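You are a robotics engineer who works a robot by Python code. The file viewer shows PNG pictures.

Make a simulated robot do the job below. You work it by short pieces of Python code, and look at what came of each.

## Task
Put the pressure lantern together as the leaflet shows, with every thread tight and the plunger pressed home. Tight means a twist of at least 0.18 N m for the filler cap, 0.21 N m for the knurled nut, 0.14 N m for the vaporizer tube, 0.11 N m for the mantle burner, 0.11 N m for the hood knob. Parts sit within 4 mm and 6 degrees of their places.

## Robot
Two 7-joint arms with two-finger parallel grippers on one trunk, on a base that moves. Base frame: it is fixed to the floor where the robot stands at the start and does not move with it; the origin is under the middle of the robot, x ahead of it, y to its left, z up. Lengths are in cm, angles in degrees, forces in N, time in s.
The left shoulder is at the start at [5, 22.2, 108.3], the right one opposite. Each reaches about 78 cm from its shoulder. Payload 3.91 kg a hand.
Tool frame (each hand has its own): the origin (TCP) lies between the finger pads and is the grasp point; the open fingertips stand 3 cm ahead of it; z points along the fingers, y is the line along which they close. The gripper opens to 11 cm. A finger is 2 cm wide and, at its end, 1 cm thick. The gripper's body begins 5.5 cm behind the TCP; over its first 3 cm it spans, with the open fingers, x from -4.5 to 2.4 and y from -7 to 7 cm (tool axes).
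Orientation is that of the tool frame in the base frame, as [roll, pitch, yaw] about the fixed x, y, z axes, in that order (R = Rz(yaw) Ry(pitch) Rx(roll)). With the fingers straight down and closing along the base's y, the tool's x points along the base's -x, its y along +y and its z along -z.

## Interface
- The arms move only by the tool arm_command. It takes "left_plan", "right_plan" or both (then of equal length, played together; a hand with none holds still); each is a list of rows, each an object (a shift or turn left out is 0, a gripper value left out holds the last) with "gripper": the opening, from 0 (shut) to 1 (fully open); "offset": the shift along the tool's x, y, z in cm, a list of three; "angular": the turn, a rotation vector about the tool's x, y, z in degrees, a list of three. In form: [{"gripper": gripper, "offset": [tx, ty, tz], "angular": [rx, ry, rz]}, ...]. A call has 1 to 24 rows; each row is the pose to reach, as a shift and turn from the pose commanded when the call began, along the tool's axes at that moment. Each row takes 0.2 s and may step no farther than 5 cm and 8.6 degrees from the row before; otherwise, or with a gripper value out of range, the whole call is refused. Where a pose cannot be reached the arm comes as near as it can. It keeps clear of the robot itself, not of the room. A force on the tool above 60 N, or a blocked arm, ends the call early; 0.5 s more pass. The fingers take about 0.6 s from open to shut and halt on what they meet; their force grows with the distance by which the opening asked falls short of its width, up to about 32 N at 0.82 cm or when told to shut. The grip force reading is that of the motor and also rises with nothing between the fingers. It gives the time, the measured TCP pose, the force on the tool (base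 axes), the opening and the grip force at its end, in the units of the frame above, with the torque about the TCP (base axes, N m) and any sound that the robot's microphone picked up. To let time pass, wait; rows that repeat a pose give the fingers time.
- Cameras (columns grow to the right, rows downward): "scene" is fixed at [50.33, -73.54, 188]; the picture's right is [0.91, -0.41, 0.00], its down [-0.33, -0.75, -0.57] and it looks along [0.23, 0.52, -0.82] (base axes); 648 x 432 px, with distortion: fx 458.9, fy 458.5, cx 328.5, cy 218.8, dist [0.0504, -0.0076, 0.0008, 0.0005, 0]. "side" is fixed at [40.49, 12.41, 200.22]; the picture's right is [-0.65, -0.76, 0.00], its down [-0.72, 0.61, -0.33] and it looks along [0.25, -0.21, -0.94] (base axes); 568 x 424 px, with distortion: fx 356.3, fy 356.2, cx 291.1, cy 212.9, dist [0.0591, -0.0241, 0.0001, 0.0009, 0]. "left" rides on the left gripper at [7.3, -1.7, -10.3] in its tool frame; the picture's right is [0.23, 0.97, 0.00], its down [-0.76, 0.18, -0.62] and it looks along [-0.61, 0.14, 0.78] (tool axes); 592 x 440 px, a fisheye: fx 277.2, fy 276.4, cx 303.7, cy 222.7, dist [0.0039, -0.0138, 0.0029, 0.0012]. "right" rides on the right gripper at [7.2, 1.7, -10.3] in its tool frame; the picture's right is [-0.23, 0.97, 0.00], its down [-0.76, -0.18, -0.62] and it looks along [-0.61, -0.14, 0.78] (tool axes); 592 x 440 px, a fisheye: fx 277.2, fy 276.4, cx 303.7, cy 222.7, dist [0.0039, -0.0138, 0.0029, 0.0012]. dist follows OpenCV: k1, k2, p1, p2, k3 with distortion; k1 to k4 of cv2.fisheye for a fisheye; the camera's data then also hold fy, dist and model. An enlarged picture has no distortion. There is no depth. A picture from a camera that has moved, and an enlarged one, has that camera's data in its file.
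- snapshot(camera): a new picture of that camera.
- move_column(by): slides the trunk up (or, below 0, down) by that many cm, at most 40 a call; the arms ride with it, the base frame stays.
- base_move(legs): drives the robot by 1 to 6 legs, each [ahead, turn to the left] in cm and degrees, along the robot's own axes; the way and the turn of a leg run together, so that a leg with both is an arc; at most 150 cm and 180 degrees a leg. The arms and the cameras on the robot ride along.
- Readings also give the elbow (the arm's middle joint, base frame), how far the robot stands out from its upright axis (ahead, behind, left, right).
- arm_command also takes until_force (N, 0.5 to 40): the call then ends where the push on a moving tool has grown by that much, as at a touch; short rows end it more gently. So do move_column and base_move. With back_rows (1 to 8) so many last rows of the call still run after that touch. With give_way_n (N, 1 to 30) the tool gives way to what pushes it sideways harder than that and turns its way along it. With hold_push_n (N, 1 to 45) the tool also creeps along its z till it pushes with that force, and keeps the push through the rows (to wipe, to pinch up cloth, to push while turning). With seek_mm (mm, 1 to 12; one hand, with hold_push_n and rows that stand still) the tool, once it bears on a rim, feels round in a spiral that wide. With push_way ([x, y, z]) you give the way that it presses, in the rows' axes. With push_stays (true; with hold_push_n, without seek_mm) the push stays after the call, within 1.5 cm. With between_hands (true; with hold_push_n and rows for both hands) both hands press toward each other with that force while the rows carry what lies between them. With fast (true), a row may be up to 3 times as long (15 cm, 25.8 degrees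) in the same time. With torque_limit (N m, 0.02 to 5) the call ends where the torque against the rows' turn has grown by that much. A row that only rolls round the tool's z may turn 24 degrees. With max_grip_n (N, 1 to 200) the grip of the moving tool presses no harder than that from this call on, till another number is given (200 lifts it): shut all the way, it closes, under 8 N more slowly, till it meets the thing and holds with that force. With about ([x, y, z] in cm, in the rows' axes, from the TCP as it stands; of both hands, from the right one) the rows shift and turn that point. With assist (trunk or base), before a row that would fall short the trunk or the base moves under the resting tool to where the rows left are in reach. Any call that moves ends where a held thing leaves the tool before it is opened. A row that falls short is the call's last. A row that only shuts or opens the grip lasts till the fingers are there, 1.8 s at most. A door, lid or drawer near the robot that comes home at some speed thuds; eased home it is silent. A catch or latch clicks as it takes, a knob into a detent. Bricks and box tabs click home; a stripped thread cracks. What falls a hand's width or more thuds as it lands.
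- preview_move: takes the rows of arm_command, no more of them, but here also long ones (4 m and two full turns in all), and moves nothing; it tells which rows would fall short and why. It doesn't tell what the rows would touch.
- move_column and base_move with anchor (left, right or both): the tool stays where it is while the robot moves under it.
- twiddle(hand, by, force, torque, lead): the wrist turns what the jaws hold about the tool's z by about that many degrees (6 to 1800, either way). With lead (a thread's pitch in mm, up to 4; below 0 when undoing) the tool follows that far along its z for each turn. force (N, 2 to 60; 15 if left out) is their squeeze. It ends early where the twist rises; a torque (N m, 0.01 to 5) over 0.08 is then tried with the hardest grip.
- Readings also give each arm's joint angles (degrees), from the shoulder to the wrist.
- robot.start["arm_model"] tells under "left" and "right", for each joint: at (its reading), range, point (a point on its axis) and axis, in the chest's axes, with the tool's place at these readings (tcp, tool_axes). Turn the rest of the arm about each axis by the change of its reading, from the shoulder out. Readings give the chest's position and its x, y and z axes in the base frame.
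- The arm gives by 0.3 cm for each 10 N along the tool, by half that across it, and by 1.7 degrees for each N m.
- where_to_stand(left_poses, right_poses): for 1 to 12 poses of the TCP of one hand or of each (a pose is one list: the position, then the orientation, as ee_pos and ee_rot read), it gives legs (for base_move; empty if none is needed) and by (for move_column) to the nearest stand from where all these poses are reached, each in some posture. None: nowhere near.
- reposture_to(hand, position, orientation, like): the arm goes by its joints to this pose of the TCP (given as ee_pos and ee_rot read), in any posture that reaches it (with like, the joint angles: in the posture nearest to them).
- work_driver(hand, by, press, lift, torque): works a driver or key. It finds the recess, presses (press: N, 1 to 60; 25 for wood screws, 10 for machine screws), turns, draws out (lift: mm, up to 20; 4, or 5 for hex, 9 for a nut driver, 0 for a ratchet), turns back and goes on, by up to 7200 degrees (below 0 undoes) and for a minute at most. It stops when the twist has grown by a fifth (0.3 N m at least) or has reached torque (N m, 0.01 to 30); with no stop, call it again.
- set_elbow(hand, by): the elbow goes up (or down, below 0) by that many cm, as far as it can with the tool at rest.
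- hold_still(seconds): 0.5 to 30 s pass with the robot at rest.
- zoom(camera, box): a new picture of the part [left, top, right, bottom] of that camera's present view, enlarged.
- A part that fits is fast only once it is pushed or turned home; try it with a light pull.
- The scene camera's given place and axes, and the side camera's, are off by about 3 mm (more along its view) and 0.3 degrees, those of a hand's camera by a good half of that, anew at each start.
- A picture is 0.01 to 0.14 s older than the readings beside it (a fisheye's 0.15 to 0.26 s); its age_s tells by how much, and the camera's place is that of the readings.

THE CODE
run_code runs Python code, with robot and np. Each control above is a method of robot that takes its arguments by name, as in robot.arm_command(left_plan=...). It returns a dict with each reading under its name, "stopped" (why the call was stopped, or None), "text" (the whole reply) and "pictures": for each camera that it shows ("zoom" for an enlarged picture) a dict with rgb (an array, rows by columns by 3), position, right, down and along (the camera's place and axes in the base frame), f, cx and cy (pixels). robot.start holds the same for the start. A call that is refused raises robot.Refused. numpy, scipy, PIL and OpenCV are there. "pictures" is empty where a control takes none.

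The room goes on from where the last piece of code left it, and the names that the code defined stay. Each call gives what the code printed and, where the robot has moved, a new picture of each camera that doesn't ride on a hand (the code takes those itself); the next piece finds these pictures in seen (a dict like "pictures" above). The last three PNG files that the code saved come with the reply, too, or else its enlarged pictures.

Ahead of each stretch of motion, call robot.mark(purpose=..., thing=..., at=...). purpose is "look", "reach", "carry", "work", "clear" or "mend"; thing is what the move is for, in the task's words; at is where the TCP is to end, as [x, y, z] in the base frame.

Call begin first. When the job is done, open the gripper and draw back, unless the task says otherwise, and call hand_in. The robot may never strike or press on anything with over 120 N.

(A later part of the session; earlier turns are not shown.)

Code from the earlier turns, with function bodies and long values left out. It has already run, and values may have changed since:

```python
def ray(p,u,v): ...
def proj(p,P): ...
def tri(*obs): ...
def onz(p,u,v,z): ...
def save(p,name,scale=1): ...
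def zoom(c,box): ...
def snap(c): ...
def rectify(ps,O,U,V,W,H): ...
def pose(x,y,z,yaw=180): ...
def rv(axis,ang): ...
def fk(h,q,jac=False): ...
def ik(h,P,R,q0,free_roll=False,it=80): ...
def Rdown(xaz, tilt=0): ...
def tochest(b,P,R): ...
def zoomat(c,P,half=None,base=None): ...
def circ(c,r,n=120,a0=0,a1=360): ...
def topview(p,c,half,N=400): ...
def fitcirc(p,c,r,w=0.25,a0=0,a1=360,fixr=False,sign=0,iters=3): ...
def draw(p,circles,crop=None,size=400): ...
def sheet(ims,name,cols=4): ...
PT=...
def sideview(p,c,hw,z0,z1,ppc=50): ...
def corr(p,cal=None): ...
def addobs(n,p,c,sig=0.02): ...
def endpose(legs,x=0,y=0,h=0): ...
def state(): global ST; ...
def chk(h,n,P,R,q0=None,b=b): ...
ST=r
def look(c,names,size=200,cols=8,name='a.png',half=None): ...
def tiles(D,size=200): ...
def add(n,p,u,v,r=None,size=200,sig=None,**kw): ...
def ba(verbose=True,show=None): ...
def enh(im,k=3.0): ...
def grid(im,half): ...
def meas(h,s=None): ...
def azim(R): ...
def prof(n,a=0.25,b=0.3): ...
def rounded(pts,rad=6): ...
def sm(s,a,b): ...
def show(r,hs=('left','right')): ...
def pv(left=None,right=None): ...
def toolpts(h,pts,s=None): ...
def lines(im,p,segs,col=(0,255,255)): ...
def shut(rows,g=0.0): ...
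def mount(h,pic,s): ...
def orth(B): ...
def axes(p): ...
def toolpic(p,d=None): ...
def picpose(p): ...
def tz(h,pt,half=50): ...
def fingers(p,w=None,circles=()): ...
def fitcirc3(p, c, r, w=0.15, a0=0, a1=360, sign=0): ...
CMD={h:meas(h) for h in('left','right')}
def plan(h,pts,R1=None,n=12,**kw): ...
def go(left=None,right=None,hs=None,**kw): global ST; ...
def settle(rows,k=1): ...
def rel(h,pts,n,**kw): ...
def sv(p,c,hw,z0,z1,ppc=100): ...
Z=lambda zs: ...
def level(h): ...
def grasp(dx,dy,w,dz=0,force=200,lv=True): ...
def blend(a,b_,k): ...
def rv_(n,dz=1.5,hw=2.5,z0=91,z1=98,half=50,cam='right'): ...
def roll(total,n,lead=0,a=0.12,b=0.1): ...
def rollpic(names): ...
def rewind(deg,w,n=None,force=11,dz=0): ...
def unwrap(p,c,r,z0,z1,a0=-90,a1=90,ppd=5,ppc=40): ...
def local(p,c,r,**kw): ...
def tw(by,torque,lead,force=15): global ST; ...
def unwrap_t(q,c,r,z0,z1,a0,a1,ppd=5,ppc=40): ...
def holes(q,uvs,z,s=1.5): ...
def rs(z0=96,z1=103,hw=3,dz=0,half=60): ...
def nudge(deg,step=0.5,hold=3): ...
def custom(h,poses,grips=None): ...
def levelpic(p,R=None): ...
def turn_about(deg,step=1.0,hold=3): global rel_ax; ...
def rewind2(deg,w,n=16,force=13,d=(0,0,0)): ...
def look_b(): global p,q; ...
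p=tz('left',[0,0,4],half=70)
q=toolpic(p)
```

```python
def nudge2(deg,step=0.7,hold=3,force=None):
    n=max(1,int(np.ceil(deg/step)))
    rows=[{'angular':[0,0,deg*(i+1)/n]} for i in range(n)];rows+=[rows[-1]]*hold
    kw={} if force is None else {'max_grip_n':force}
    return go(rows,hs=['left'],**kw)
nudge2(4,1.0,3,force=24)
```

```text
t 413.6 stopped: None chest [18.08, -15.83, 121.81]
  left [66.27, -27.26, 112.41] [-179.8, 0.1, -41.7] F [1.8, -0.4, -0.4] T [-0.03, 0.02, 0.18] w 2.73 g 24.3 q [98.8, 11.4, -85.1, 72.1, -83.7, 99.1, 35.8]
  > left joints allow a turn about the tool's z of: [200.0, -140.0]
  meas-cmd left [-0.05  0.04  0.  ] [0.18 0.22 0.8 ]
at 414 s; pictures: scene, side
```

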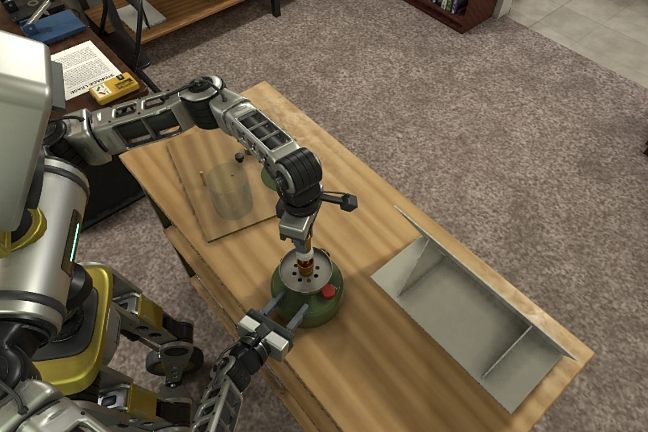

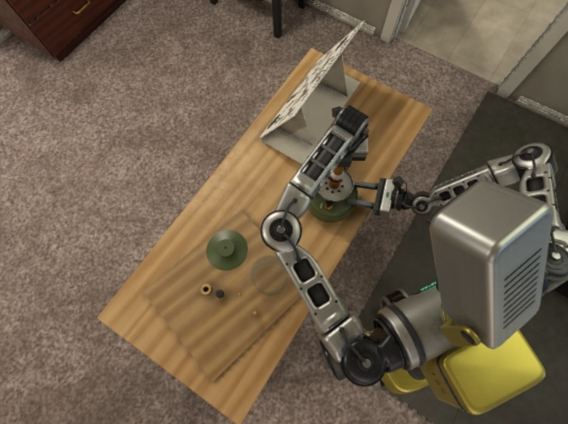

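```python
import linecache
ks=[k for k in linecache.cache if not k.startswith('/')]
print(len(ks),ks[:5])
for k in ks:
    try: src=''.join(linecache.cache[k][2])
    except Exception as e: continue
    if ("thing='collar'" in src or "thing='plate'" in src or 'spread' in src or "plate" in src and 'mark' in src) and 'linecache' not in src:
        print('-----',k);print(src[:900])
g1=zoomat('scene',[58.15,5.87,92]);g2=zoomat('side',[58.15,5.87,92])
save(enh(g1['rgb'],4),'a.png',1.5);save(enh(g2['rgb'],4),'b.png',1.5)
```

```text
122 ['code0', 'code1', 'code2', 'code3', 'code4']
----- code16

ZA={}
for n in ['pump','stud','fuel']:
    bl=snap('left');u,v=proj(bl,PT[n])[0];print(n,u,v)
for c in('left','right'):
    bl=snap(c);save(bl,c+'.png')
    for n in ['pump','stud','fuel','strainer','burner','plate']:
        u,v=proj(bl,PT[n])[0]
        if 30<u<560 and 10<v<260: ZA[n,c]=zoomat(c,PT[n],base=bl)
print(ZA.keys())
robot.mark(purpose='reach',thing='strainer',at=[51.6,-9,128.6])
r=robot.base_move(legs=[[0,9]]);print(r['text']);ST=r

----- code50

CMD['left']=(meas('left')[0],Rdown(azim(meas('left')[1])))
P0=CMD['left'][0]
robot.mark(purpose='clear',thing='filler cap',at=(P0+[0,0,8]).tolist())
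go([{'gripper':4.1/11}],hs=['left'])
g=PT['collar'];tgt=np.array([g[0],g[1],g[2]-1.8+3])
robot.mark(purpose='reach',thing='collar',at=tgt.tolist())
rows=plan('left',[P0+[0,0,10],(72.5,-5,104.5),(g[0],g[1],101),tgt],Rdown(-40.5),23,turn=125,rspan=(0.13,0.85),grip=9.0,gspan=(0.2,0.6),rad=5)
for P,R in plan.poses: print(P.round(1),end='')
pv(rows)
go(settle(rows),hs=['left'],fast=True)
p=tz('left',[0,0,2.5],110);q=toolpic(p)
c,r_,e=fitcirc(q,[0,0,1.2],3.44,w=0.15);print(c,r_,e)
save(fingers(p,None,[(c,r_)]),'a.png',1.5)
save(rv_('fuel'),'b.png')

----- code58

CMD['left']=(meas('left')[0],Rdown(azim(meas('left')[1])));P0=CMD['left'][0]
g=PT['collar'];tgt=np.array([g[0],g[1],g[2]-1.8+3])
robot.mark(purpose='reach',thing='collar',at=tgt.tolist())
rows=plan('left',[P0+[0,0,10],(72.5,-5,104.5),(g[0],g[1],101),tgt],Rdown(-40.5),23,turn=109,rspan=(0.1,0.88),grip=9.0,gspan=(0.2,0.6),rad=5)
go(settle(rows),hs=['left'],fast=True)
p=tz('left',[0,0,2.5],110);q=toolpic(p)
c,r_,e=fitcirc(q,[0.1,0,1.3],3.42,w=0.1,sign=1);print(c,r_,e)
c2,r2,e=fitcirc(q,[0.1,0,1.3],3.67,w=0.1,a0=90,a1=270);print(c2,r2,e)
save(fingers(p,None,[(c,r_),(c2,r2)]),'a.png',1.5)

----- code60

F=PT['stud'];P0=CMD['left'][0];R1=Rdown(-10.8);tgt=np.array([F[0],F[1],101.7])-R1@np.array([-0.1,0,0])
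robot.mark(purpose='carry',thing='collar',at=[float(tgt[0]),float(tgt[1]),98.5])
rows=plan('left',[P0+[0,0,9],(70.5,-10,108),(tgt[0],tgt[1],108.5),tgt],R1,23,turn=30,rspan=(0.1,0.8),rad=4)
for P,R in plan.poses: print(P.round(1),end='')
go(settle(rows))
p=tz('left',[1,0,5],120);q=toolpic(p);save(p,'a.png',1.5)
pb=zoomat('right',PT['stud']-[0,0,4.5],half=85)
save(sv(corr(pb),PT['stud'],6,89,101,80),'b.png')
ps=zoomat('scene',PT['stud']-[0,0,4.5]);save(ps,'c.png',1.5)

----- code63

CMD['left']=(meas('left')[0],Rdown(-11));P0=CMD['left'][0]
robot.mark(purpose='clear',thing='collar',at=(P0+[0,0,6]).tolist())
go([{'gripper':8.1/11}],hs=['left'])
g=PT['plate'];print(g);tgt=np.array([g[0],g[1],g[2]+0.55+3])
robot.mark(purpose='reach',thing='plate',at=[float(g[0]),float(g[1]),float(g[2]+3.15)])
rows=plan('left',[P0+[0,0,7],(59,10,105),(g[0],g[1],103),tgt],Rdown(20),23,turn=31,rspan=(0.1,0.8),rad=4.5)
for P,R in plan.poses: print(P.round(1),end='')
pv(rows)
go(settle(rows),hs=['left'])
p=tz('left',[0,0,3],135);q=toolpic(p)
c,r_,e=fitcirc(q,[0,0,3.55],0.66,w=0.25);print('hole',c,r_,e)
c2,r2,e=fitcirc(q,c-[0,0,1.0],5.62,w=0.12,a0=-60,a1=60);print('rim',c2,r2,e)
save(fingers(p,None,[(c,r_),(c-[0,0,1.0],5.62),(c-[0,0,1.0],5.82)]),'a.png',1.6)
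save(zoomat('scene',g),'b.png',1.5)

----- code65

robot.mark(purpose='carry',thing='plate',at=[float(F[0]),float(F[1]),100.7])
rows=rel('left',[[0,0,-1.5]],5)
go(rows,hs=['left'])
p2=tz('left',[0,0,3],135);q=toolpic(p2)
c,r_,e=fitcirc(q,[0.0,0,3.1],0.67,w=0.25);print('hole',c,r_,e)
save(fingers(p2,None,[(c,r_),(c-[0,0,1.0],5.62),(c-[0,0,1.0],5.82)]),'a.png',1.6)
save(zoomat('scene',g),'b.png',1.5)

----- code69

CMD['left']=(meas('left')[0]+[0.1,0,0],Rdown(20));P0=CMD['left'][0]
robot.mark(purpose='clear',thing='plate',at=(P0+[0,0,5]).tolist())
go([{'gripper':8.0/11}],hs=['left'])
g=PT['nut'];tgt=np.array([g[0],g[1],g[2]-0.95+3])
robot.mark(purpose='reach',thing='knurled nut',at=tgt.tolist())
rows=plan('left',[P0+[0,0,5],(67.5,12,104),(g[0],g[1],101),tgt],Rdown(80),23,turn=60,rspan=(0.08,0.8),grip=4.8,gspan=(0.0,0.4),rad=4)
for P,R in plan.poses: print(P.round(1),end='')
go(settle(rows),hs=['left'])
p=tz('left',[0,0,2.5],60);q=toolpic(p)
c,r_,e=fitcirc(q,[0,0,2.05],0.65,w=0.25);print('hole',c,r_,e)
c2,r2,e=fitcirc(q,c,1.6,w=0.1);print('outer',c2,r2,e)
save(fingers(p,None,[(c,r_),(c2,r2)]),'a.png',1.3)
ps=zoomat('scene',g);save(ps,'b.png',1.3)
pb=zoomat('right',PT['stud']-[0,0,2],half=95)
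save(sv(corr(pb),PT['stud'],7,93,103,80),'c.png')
at 414 s; pictures: a.png, b.png
```

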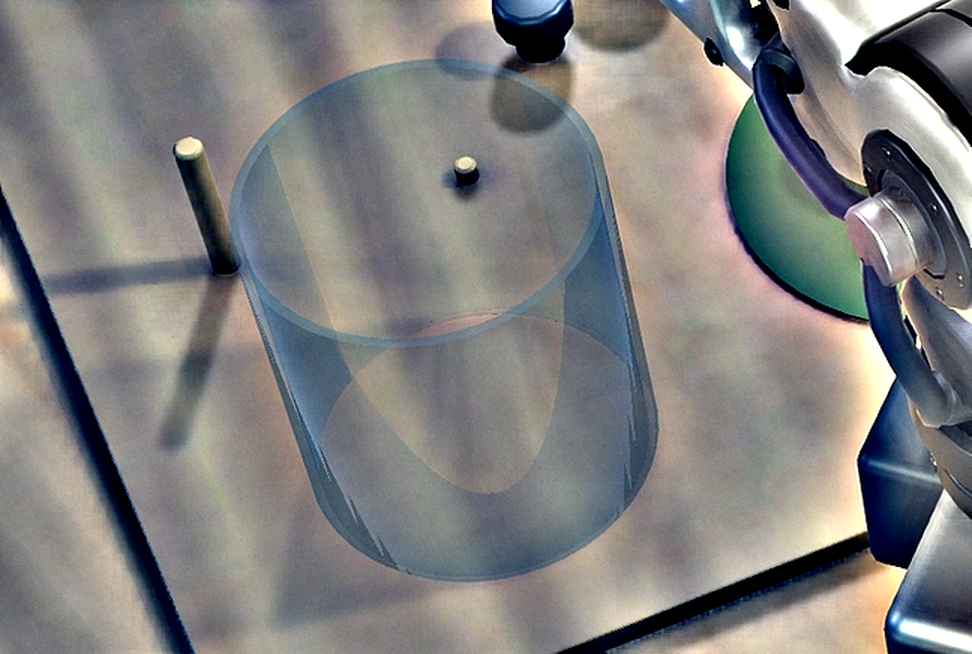

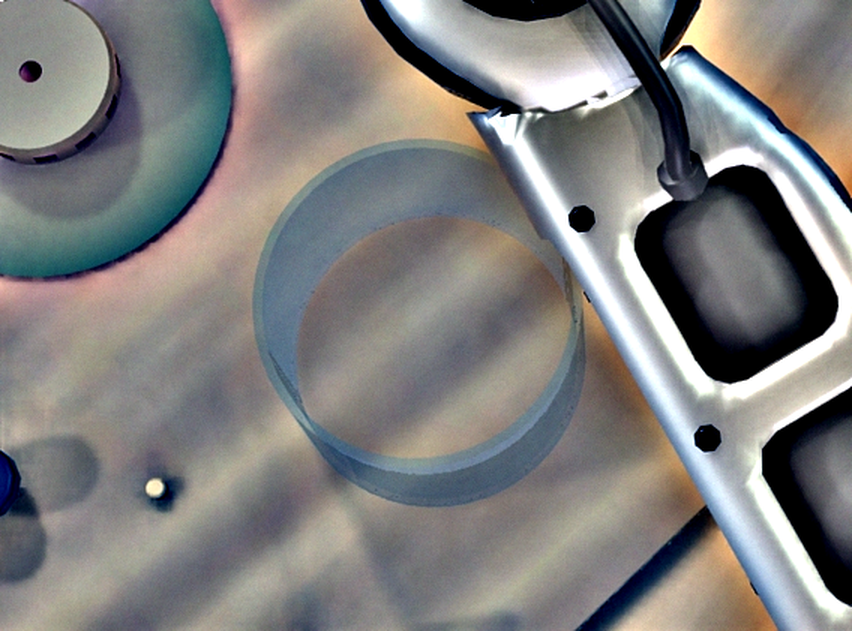

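```python
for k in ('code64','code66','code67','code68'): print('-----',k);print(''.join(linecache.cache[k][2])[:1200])
c1=corr(g1);c2=corr(g2)
e1=dict(c1);e1['rgb']=enh(g1['rgb'],4);e2=dict(c2);e2['rgb']=enh(g2['rgb'],4)
for z in (97.0,97.3,97.6):
    a=fitcirc(e1,[58.15,5.87,z],5.28,0.2,0,150);b_=fitcirc(e2,[58.15,5.87,z],5.28,0.2,-40,110)
    print(z,a[0].round(2),round(a[1],2),round(a[2],3),b_[0].round(2),round(b_[1],2),round(b_[2],3))
C=np.array([58.15,5.87,97.35])
cs=[(C,5.28),(C,4.98),(np.array([58.15,5.87,85.9]),5.28)]
sheet([draw(e1,cs,(C-[0,0,5],8.5),600),draw(e2,cs,(C-[0,0,5],7),600)],'a.png',2)
```

```text
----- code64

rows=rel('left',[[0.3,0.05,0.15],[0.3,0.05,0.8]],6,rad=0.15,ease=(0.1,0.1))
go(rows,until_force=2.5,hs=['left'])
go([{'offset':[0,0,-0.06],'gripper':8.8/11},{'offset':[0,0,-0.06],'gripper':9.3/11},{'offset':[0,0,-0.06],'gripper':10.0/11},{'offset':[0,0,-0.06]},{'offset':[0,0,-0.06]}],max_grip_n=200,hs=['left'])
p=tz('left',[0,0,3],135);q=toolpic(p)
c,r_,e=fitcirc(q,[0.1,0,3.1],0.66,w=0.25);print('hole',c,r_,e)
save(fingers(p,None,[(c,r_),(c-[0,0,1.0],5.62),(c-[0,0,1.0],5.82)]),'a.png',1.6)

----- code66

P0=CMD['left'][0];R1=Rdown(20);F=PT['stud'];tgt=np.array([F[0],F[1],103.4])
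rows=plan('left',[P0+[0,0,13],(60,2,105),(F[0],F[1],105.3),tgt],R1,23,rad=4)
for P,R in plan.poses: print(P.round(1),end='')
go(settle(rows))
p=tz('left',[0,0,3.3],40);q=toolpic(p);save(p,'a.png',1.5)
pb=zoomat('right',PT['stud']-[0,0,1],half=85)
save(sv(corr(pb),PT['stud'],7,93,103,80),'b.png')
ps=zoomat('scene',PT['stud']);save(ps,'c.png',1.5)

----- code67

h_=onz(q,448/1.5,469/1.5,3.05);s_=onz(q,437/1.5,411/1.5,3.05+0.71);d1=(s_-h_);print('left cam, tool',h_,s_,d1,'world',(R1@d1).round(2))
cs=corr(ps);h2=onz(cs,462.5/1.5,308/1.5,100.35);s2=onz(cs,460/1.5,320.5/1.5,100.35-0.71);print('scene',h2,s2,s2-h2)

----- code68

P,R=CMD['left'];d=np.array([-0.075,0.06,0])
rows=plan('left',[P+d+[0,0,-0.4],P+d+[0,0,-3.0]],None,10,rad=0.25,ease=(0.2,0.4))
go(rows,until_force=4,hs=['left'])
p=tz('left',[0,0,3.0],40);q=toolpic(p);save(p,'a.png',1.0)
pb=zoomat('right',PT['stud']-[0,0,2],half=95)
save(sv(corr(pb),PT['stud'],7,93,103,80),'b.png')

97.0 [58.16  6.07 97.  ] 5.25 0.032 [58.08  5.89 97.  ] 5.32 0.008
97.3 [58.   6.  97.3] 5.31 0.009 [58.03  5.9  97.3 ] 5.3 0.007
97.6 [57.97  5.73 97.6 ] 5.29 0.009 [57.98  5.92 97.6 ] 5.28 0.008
at 414 s; pictures: a.png
```

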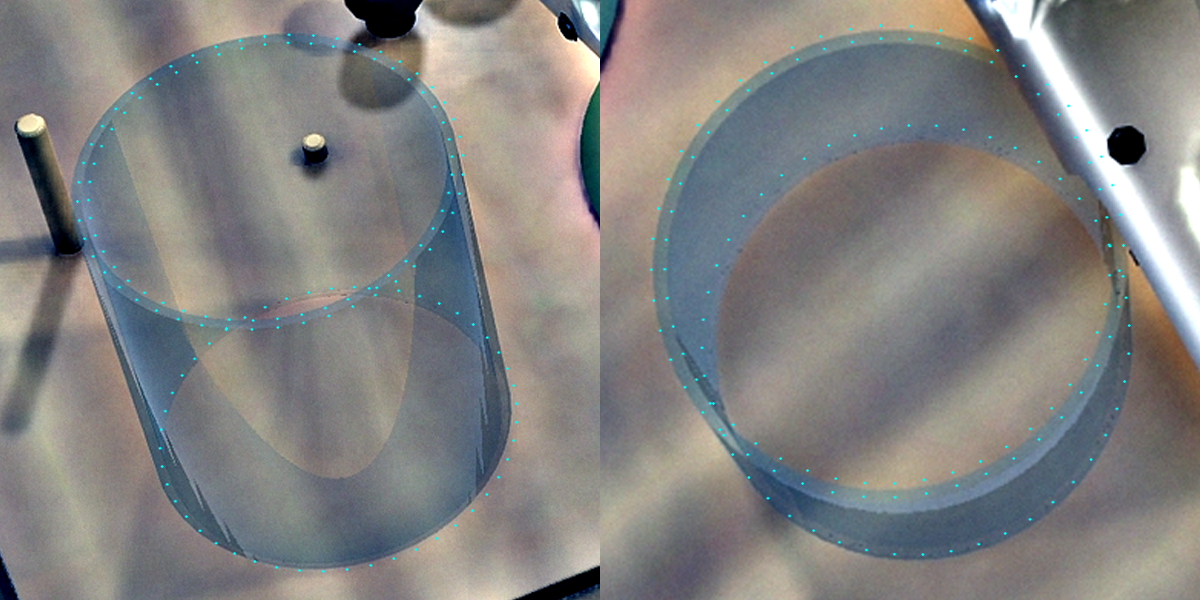

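```python
def onx(q,u,v,x):
    o,d=ray(q,u,v);return (o+d*(x-o[0])/d[0]).round(2)
w=2.77/2
for nm,uv in dict(tipin=(310,402),tipout=(225,386),round_=(197,405),mid=(175,460),step_in=(158,534),step_out=(103,536),far=(60,670),far2=(2,805)).items():
    X=onx(q,uv[0]/1.5,uv[1]/1.5,1.0);print(nm,X,'thick',round(-X[1]-w,2))
```

```text
tipin [ 1.   -1.49  2.85] thick 0.1
tipout [ 1.   -2.25  2.81] thick 0.86
round_ [ 1.   -2.43  2.34] thick 1.05
mid [ 1.   -2.47  1.31] thick 1.09
step_in [ 1.   -2.43  0.14] thick 1.05
step_out [ 1.   -2.82 -0.04] thick 1.43
far [ 1.   -2.79 -1.78] thick 1.4
far2 [ 1.   -2.85 -3.19] thick 1.46
at 414 s; pictures: none, as the robot has not moved
```

```python
CMD['left']=(meas('left')[0],Rdown(azim(meas('left')[1])));P0=CMD['left'][0]
PT['globe']=np.array([58.0,5.9,97.4]);g=PT['globe'];tgt=np.array([g[0],g[1],97.85])
robot.mark(purpose='clear',thing='mantle burner',at=(P0+[0,0,6]).tolist())
go([{'gripper':4.2/11}],hs=['left'],max_grip_n=20)
robot.mark(purpose='reach',thing='globe',at=tgt.tolist())
rows=plan('left',[P0+[0,0,7.5],(60.5,-4,115),(g[0],g[1],107),tgt],Rdown(-41.7),20,grip=6.6,gspan=(0.15,0.6),rad=3.5)
for P,R in plan.poses: print(P.round(1),end='')
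pv(rows)
```

```text
t 414.2 stopped: None chest [18.06, -15.83, 121.81]
  left [66.29, -27.29, 112.46] [-179.9, 0.0, -42.1] F [0.2, -0.4, -0.1] T [0.04, -0.03, 0.0] w 4.24 g 0.1 q [98.9, 11.3, -85.1, 71.9, -83.7, 99.1, 35.2]
  > left joints allow a turn about the tool's z of: [200.0, -140.0]
  meas-cmd left [ 0.02 -0.03  0.05] [ 0.07 -0.07 -0.4 ]
left len 51.8 maxstep 3.27 cm 0.0 deg
[ 66.3 -27.3 112.9][ 66.3 -27.3 114.3][ 66.3 -27.3 116.6][ 66.  -26.2 119. ][ 65.2 -23.1 119. ][ 64.5 -20.  118.4][ 63.7 -16.9 117.7][ 62.9 -13.8 117.1][ 62.2 -10.7 116.4][ 61.4  -7.6 115.8][ 60.6  -4.6 114.8][ 59.9  -1.8 113.2][ 59.3   0.7 111.2][ 58.7   3.2 109.2][ 58.2   5.2 106.8][ 58.    5.9 103.9][ 58.    5.9 101.4][58.   5.9 99.5][58.   5.9 98.3][58.   5.9 97.8]every row is in reach
at 414 s; pictures: scene, side
```

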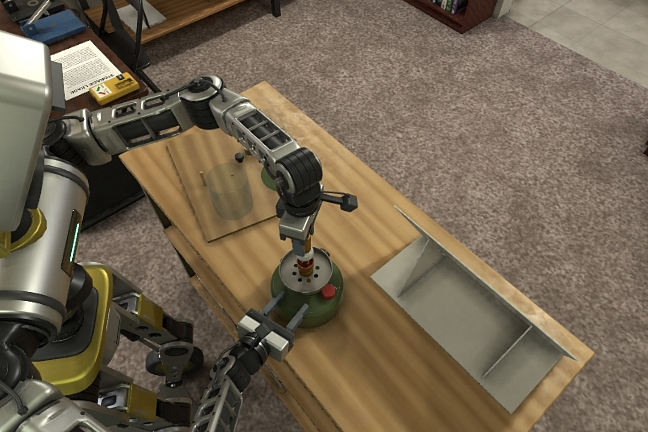

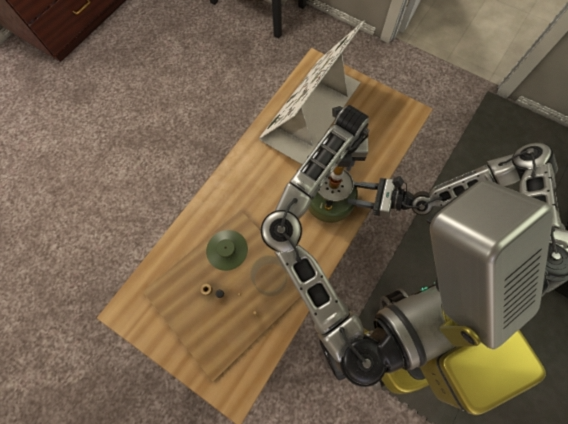

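```python
rows=plan('left',[P0+[0,0,7.5],(60.5,-4,115),(g[0],g[1],107.5),tgt],Rdown(-41.7),21,grip=6.4,gspan=(0.15,0.6),rad=3.5)
go(settle(rows),hs=['left'])
p=tz('left',[0,0,1.5],150);q=toolpic(p)
qe=dict(q);qe['rgb']=enh(p['rgb'],3)
zt=meas('left')[0][2]-97.4
save(fingers(dict(p,rgb=qe['rgb']),None,[(np.array([0,0,zt]),5.3),(np.array([0,0,zt]),5.0),(np.array([0,0,zt+11.5]),5.0)]),'a.png',1.6)
g1=zoomat('scene',[58.0,5.9,95]);save(enh(g1['rgb'],2.5),'b.png',1.5)
g3=zoomat('scene',[66.05,-27.2,106]);save(g3,'c.png',1.5)
```

```text
left len 52.0 maxstep 3.13 cm 0.0 deg
t 418.9 stopped: None chest [18.06, -15.83, 121.81]
  left [58.04, 6.08, 97.86] [-179.9, -0.1, -42.1] F [0.4, 0.3, 0.0] T [0.0, 0.02, 0.02] w 6.42 g 0.1 q [85.1, 80.9, -95.9, 127.1, -97.2, 82.0, 20.4]
  > left joints allow a turn about the tool's z of: [190.0, -150.0]
  meas-cmd left [0.04 0.18 0.01] [ 0.01 -0.14 -0.4 ]
at 419 s; pictures: scene, side, a.png, b.png, c.png
```

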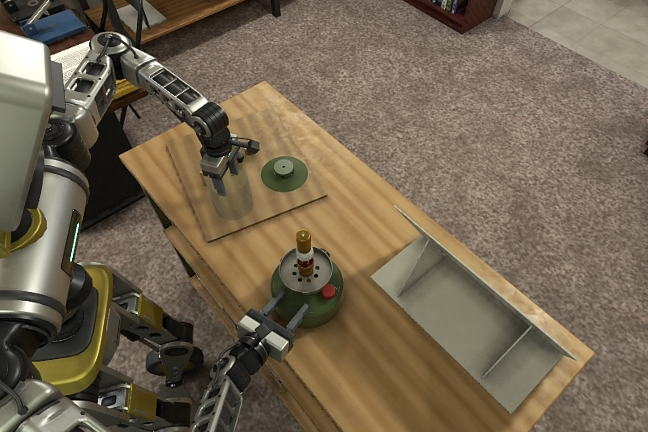

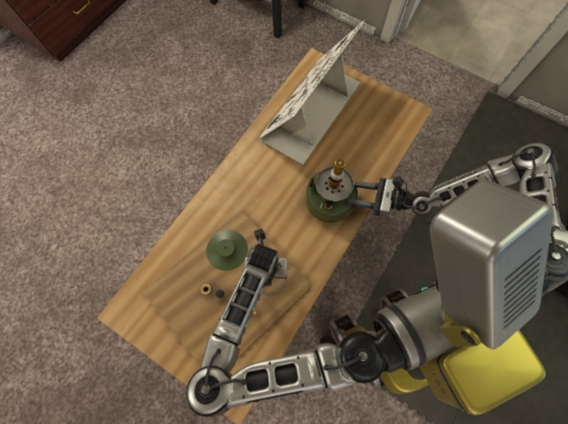

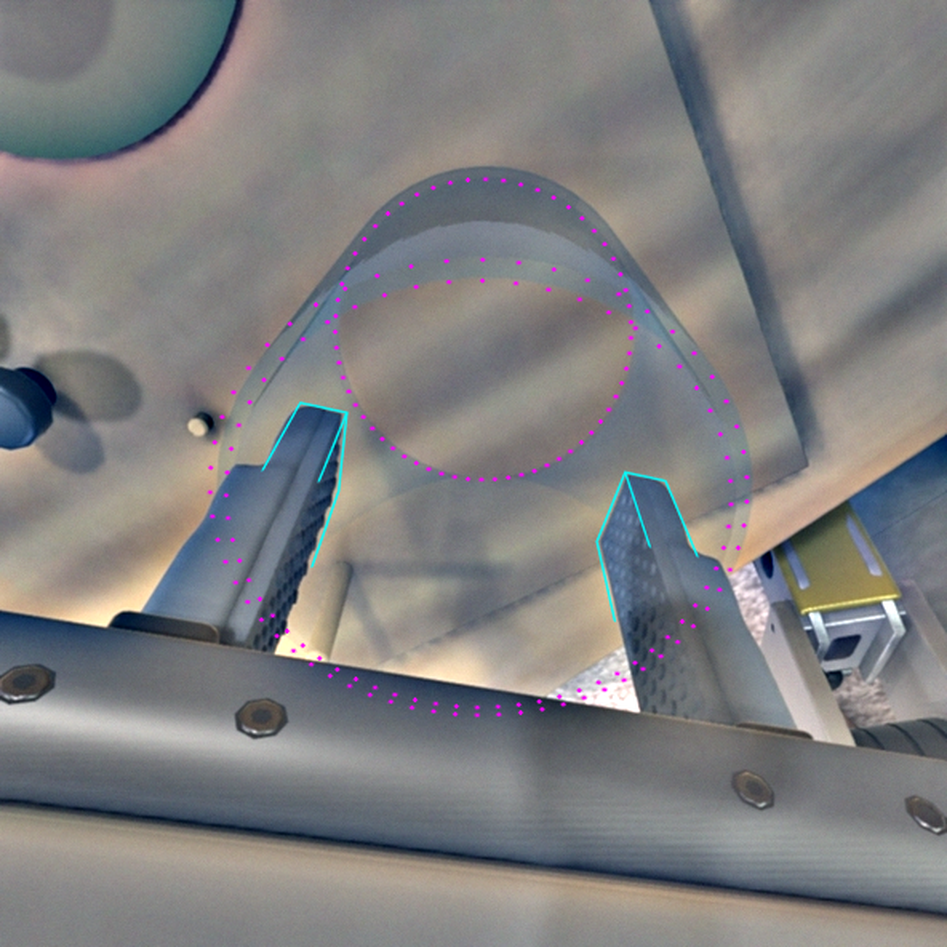

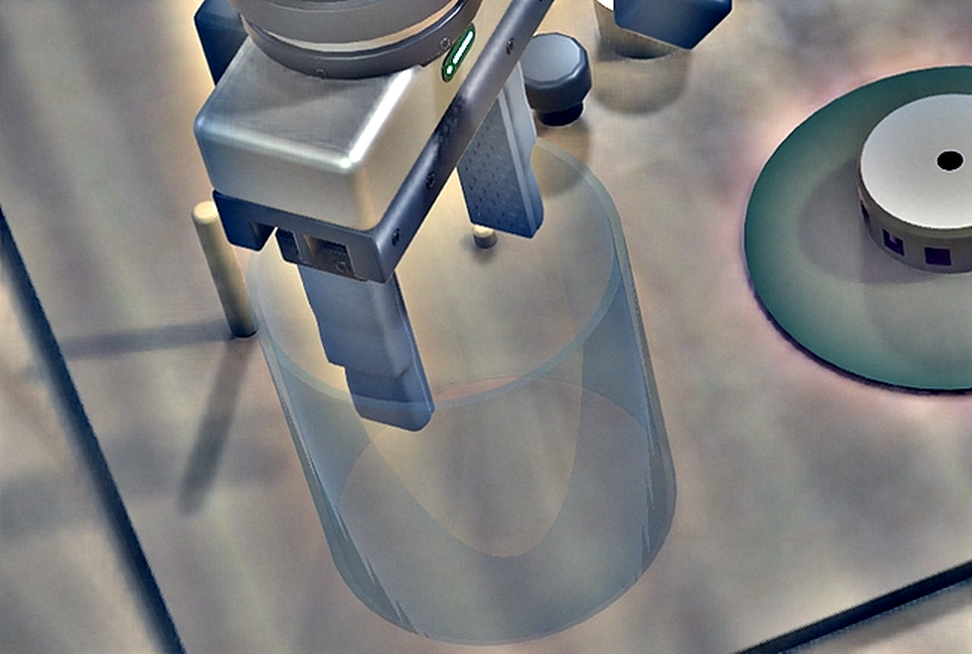

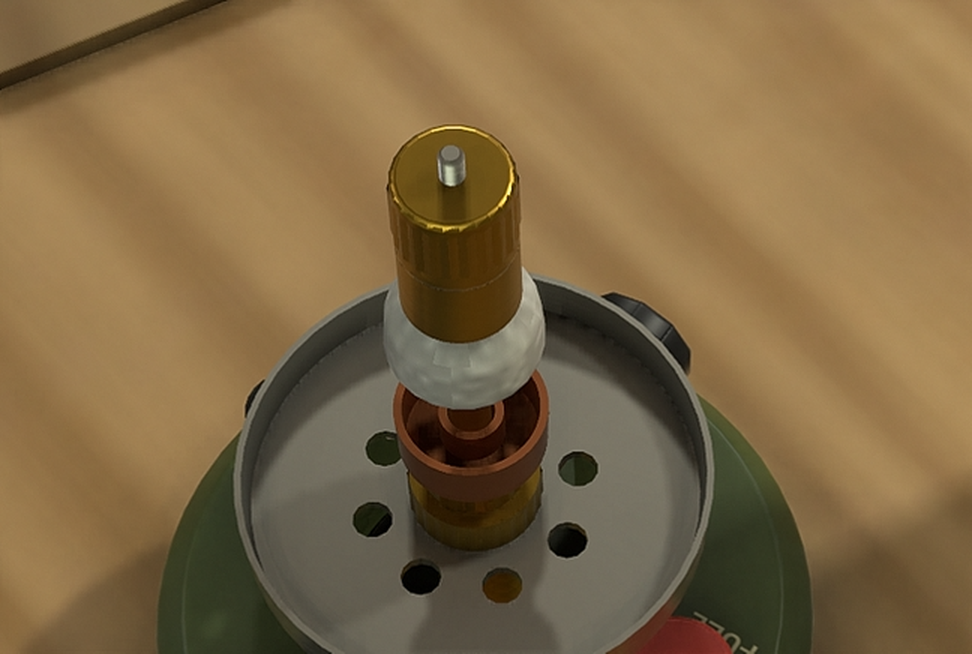

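```python
g4=zoomat('side',[66.05,-27.2,108]);save(g4,'c.png',1.5)
print(fitcirc(qe,[0.05,0.15,zt+11.5],5.0,0.15,100,260))
robot.mark(purpose='reach',thing='globe',at=[58.0,5.9,97.85])
o=[0.05,0.15,0]
go([{'offset':o,'gripper':7.3/11},{'offset':o,'gripper':7.7/11},{'offset':o,'gripper':8.15/11},{'offset':o},{'offset':o}],hs=['left'],max_grip_n=20)
p=tz('left',[0,0,1.5],150);q=toolpic(p)
qe=dict(q);qe['rgb']=enh(p['rgb'],3)
save(fingers(dict(p,rgb=qe['rgb']),None,[(np.array([0,0,zt]),5.3),(np.array([0,0,zt]),5.0),(np.array([0,0,zt+11.5]),5.0)]),'a.png',1.6)
```

```text
(array([ 0.09193789,  0.10152451, 11.96      ]), 4.976147831023266, 0.01170794154664007)
t 420.2 stopped: None chest [18.06, -15.83, 121.81]
  left [58.18, 5.87, 97.97] [-180.0, 0.2, -42.2] F [-1.8, -0.3, -0.7] T [-0.01, -0.06, 0.02] w 7.76 g 0.0 q [85.1, 80.6, -95.8, 127.0, -97.0, 82.2, 20.6]
  > left joints allow a turn about the tool's z of: [190.0, -150.0]
  meas-cmd left [0.23 0.05 0.12] [ 0.13  0.16 -0.46]
at 420 s; pictures: scene, side, c.png, a.png
```

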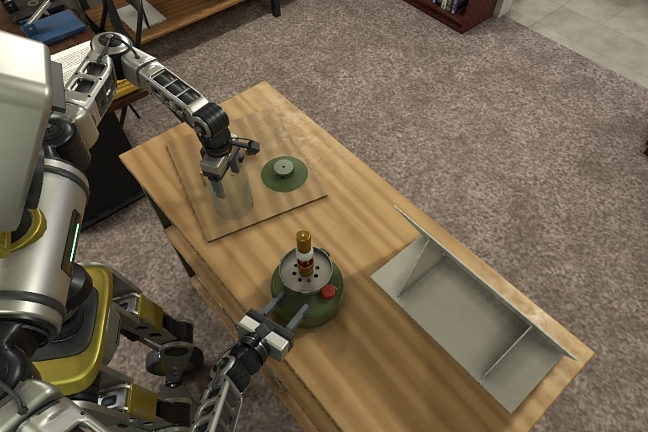

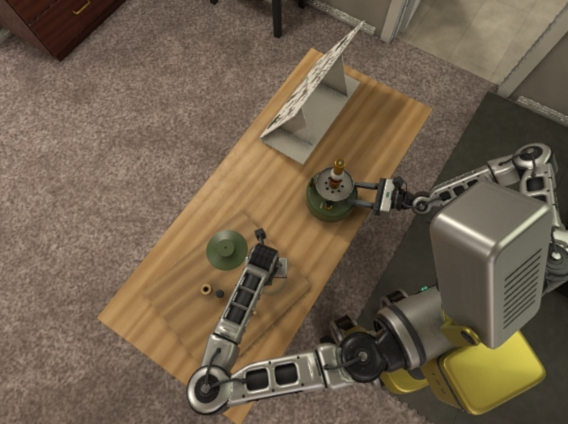

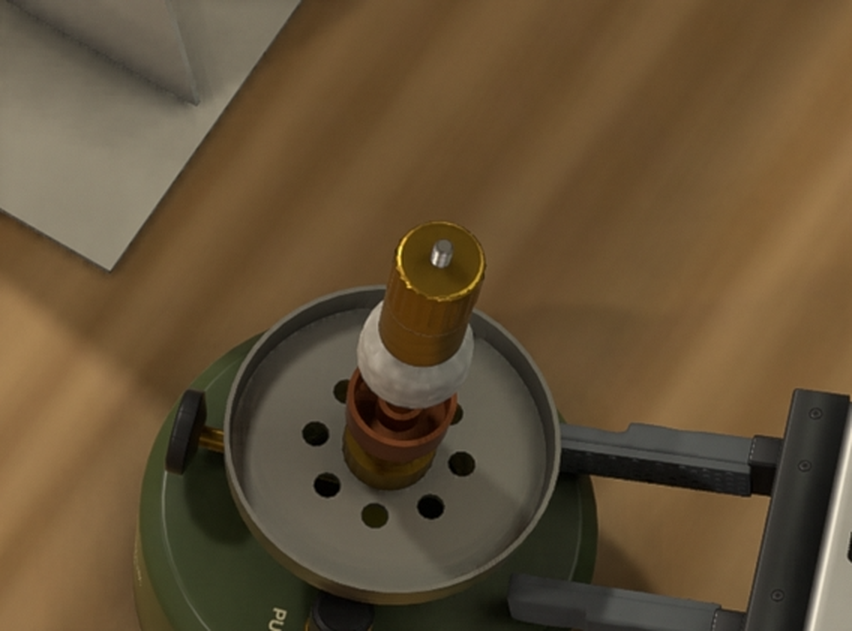

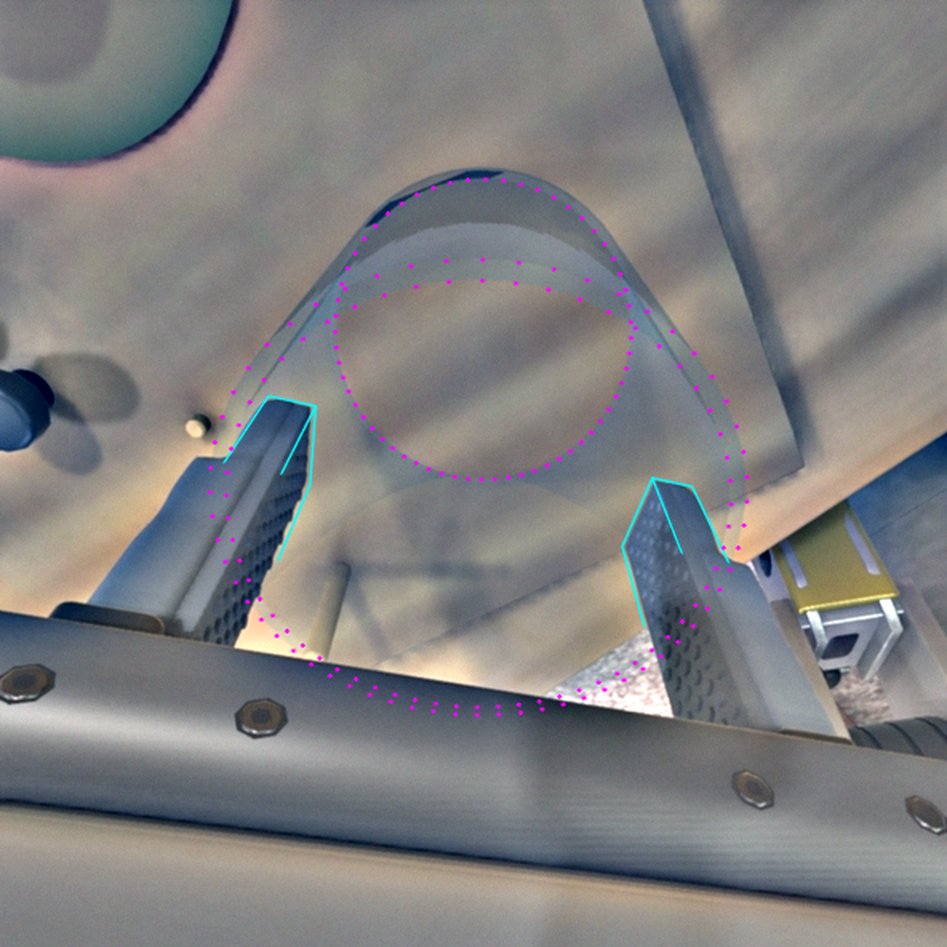

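```python
X,e=tri((corr(g3),450.5/1.5,153/1.5),(corr(g4),442.5/1.5,246.5/1.5));print('burner stud tip',X,e);PT['tip']=X
robot.mark(purpose='carry',thing='globe',at=[66.05,-27.2,109.7])
rows=rel('left',[[0,0,-1.2]],4)
go(settle(rows,3),hs=['left'])
p=tz('left',[0,0,1.5],150);q=toolpic(p)
qe=dict(q);qe['rgb']=enh(p['rgb'],3)
save(fingers(dict(p,rgb=qe['rgb']),None,[(np.array([0,0,zt]),5.3),(np.array([0,0,zt]),5.0),(np.array([0,0,zt+11.5]),5.0)]),'a.png',1.6)
g1=zoomat('scene',[58.0,5.9,93]);save(enh(g1['rgb'],2.5),'b.png',1.5)
```

```text
burner stud tip [ 66.17 -27.2  113.01] [0.01, 0.01]
left len 1.2 maxstep 0.38 cm 0.0 deg
t 421.7 stopped: None chest [18.08, -15.82, 121.81]
  left [58.18, 5.88, 99.11] [-180.0, 0.3, -42.2] F [-0.8, 0.2, -1.5] T [0.04, 0.0, -0.02] w 7.76 g 0.1 q [86.2, 80.8, -94.5, 127.5, -95.4, 84.1, 20.7]
  > left joints allow a turn about the tool's z of: [190.0, -150.0]
  meas-cmd left [0.15 0.04 0.02] [ 0.19  0.22 -0.41]
at 422 s; pictures: scene, side, a.png, b.png
```

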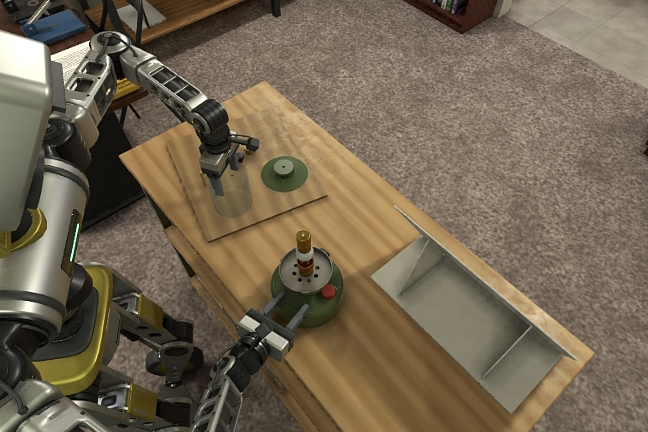

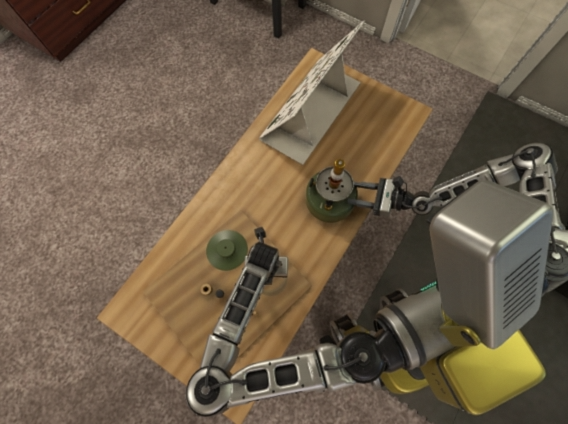

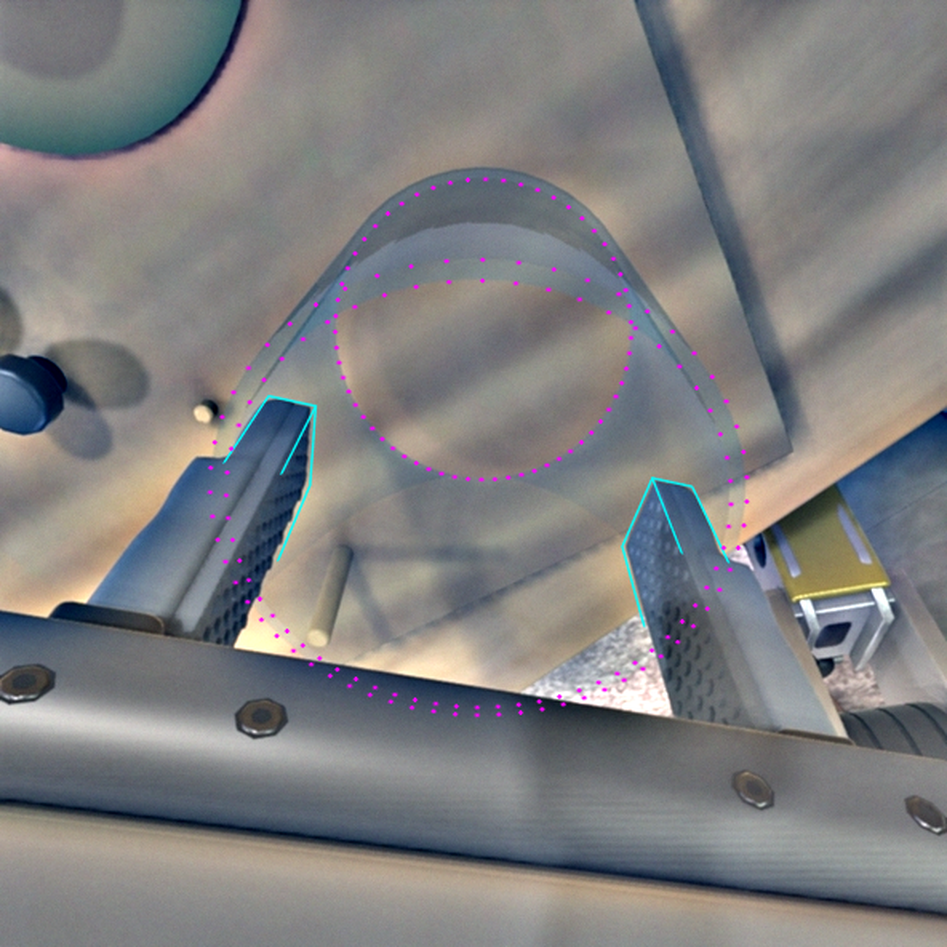

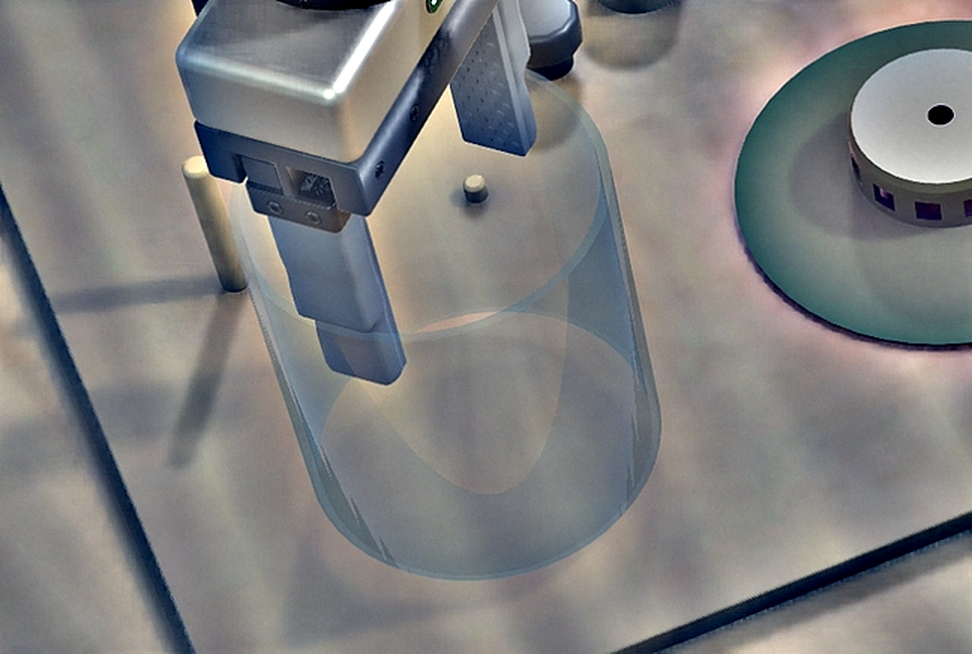

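```python
P0=CMD['left'][0];A=np.array([66.1,-27.22,100]);R1=Rdown(-42)
tgt=np.array([A[0],A[1],111.7])
rows=plan('left',[P0+[0,0,9],(61.5,-11,126.5),(A[0],A[1],127.6),tgt],R1,23,rad=3)
for P,R in plan.poses: print(P.round(1),'d',round(np.linalg.norm(P[:2]-A[:2]),1),'bottom',round(P[2]-12,1))
pv(settle(rows))
```

```text
left len 65.2 maxstep 3.58 cm 0.0 deg
[58.1  5.9 99.6] d 34.0 bottom 87.6
[ 58.1   5.9 100.9] d 34.0 bottom 88.9
[ 58.1   5.9 103.1] d 34.0 bottom 91.1
[ 58.1   5.8 106. ] d 34.0 bottom 94.0
[ 58.3   4.8 109.1] d 32.9 bottom 97.1
[ 58.8   2.5 111.7] d 30.6 bottom 99.7
[5.920e+01 1.000e-01 1.144e+02] d 28.2 bottom 102.4
[ 59.7  -2.3 117. ] d 25.8 bottom 105.0
[ 60.2  -4.7 119.6] d 23.3 bottom 107.6
[ 60.7  -7.1 122.2] d 20.9 bottom 110.2
[ 61.2  -9.5 124.8] d 18.4 bottom 112.8
[ 61.9 -12.5 126.5] d 15.3 bottom 114.5
[ 62.9 -15.9 126.8] d 11.8 bottom 114.8
[ 63.9 -19.3 127.1] d 8.2 bottom 115.1
[ 64.8 -22.8 127.3] d 4.6 bottom 115.3
[ 65.8 -26.2 127.1] d 1.1 bottom 115.1
[ 66.1 -27.2 123.9] d 0.0 bottom 111.9
[ 66.1 -27.2 120.6] d 0.0 bottom 108.6
[ 66.1 -27.2 117.6] d 0.0 bottom 105.6
[ 66.1 -27.2 115.1] d 0.0 bottom 103.1
[ 66.1 -27.2 113.2] d 0.0 bottom 101.2
[ 66.1 -27.2 112.1] d 0.0 bottom 100.1
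[ 66.1 -27.2 111.7] d 0.0 bottom 99.7
every row is in reach
at 422 s; pictures: scene, side
```

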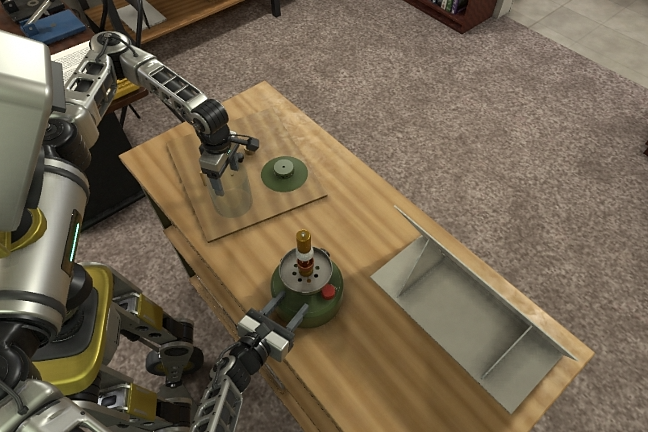

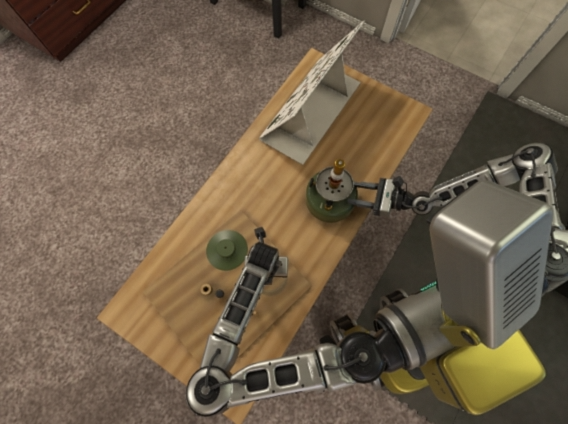

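```python
rows=plan('left',[P0+[0,0,9],(61.5,-11,126.5),(A[0],A[1],128.2),tgt],R1,23,rad=3.8)
print([(round(np.linalg.norm(P[:2]-A[:2]),1),round(P[2]-12,1)) for P,R in plan.poses[11:18]])
go(settle(rows))
p=tz('left',[0,0,10],100);q=toolpic(p)
save(enh(p['rgb'],2),'a.png',1.6)
g1=zoomat('scene',[66.1,-27.2,102]);save(enh(g1['rgb'],2),'b.png',1.5)
pb=zoomat('right',PT['stud']-[0,0,0.5],half=130)
save(sv(corr(pb),A,7,96,103,70),'c.png')
```

```text
left len 65.3 maxstep 3.58 cm 0.0 deg
[(np.float64(15.1), np.float64(114.5)), (np.float64(11.6), np.float64(115.0)), (np.float64(8.0), np.float64(115.4)), (np.float64(4.4), np.float64(115.8)), (np.float64(1.0), np.float64(115.2)), (np.float64(0.0), np.float64(111.9)), (np.float64(0.0), np.float64(108.6))]
t 426.7 stopped: None chest [18.0, -15.69, 121.72]
  left [66.05, -27.24, 111.49] [-179.9, 0.0, -42.1] F [0.4, 0.0, -2.7] T [0.0, 0.0, -0.01] w 7.76 g 0.1 q [109.8, 10.7, -103.8, 73.2, -68.5, 86.7, 33.2]
  right [59.52, -32.51, 94.13] [179.8, -75.9, 34.3] F [0.5, 0.3, 10.1] T [0.3, -0.12, 0.01] w 5.01 g 0.0 q [77.0, 43.7, -123.5, 112.1, -57.3, -33.7, -48.9]
  > left joints allow a turn about the tool's z of: [200.0, -160.0]
  meas-cmd left [-0.05 -0.02 -0.21] [ 0.07 -0.07 -0.1 ]
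at 427 s; pictures: scene, side, a.png, b.png, c.png
```

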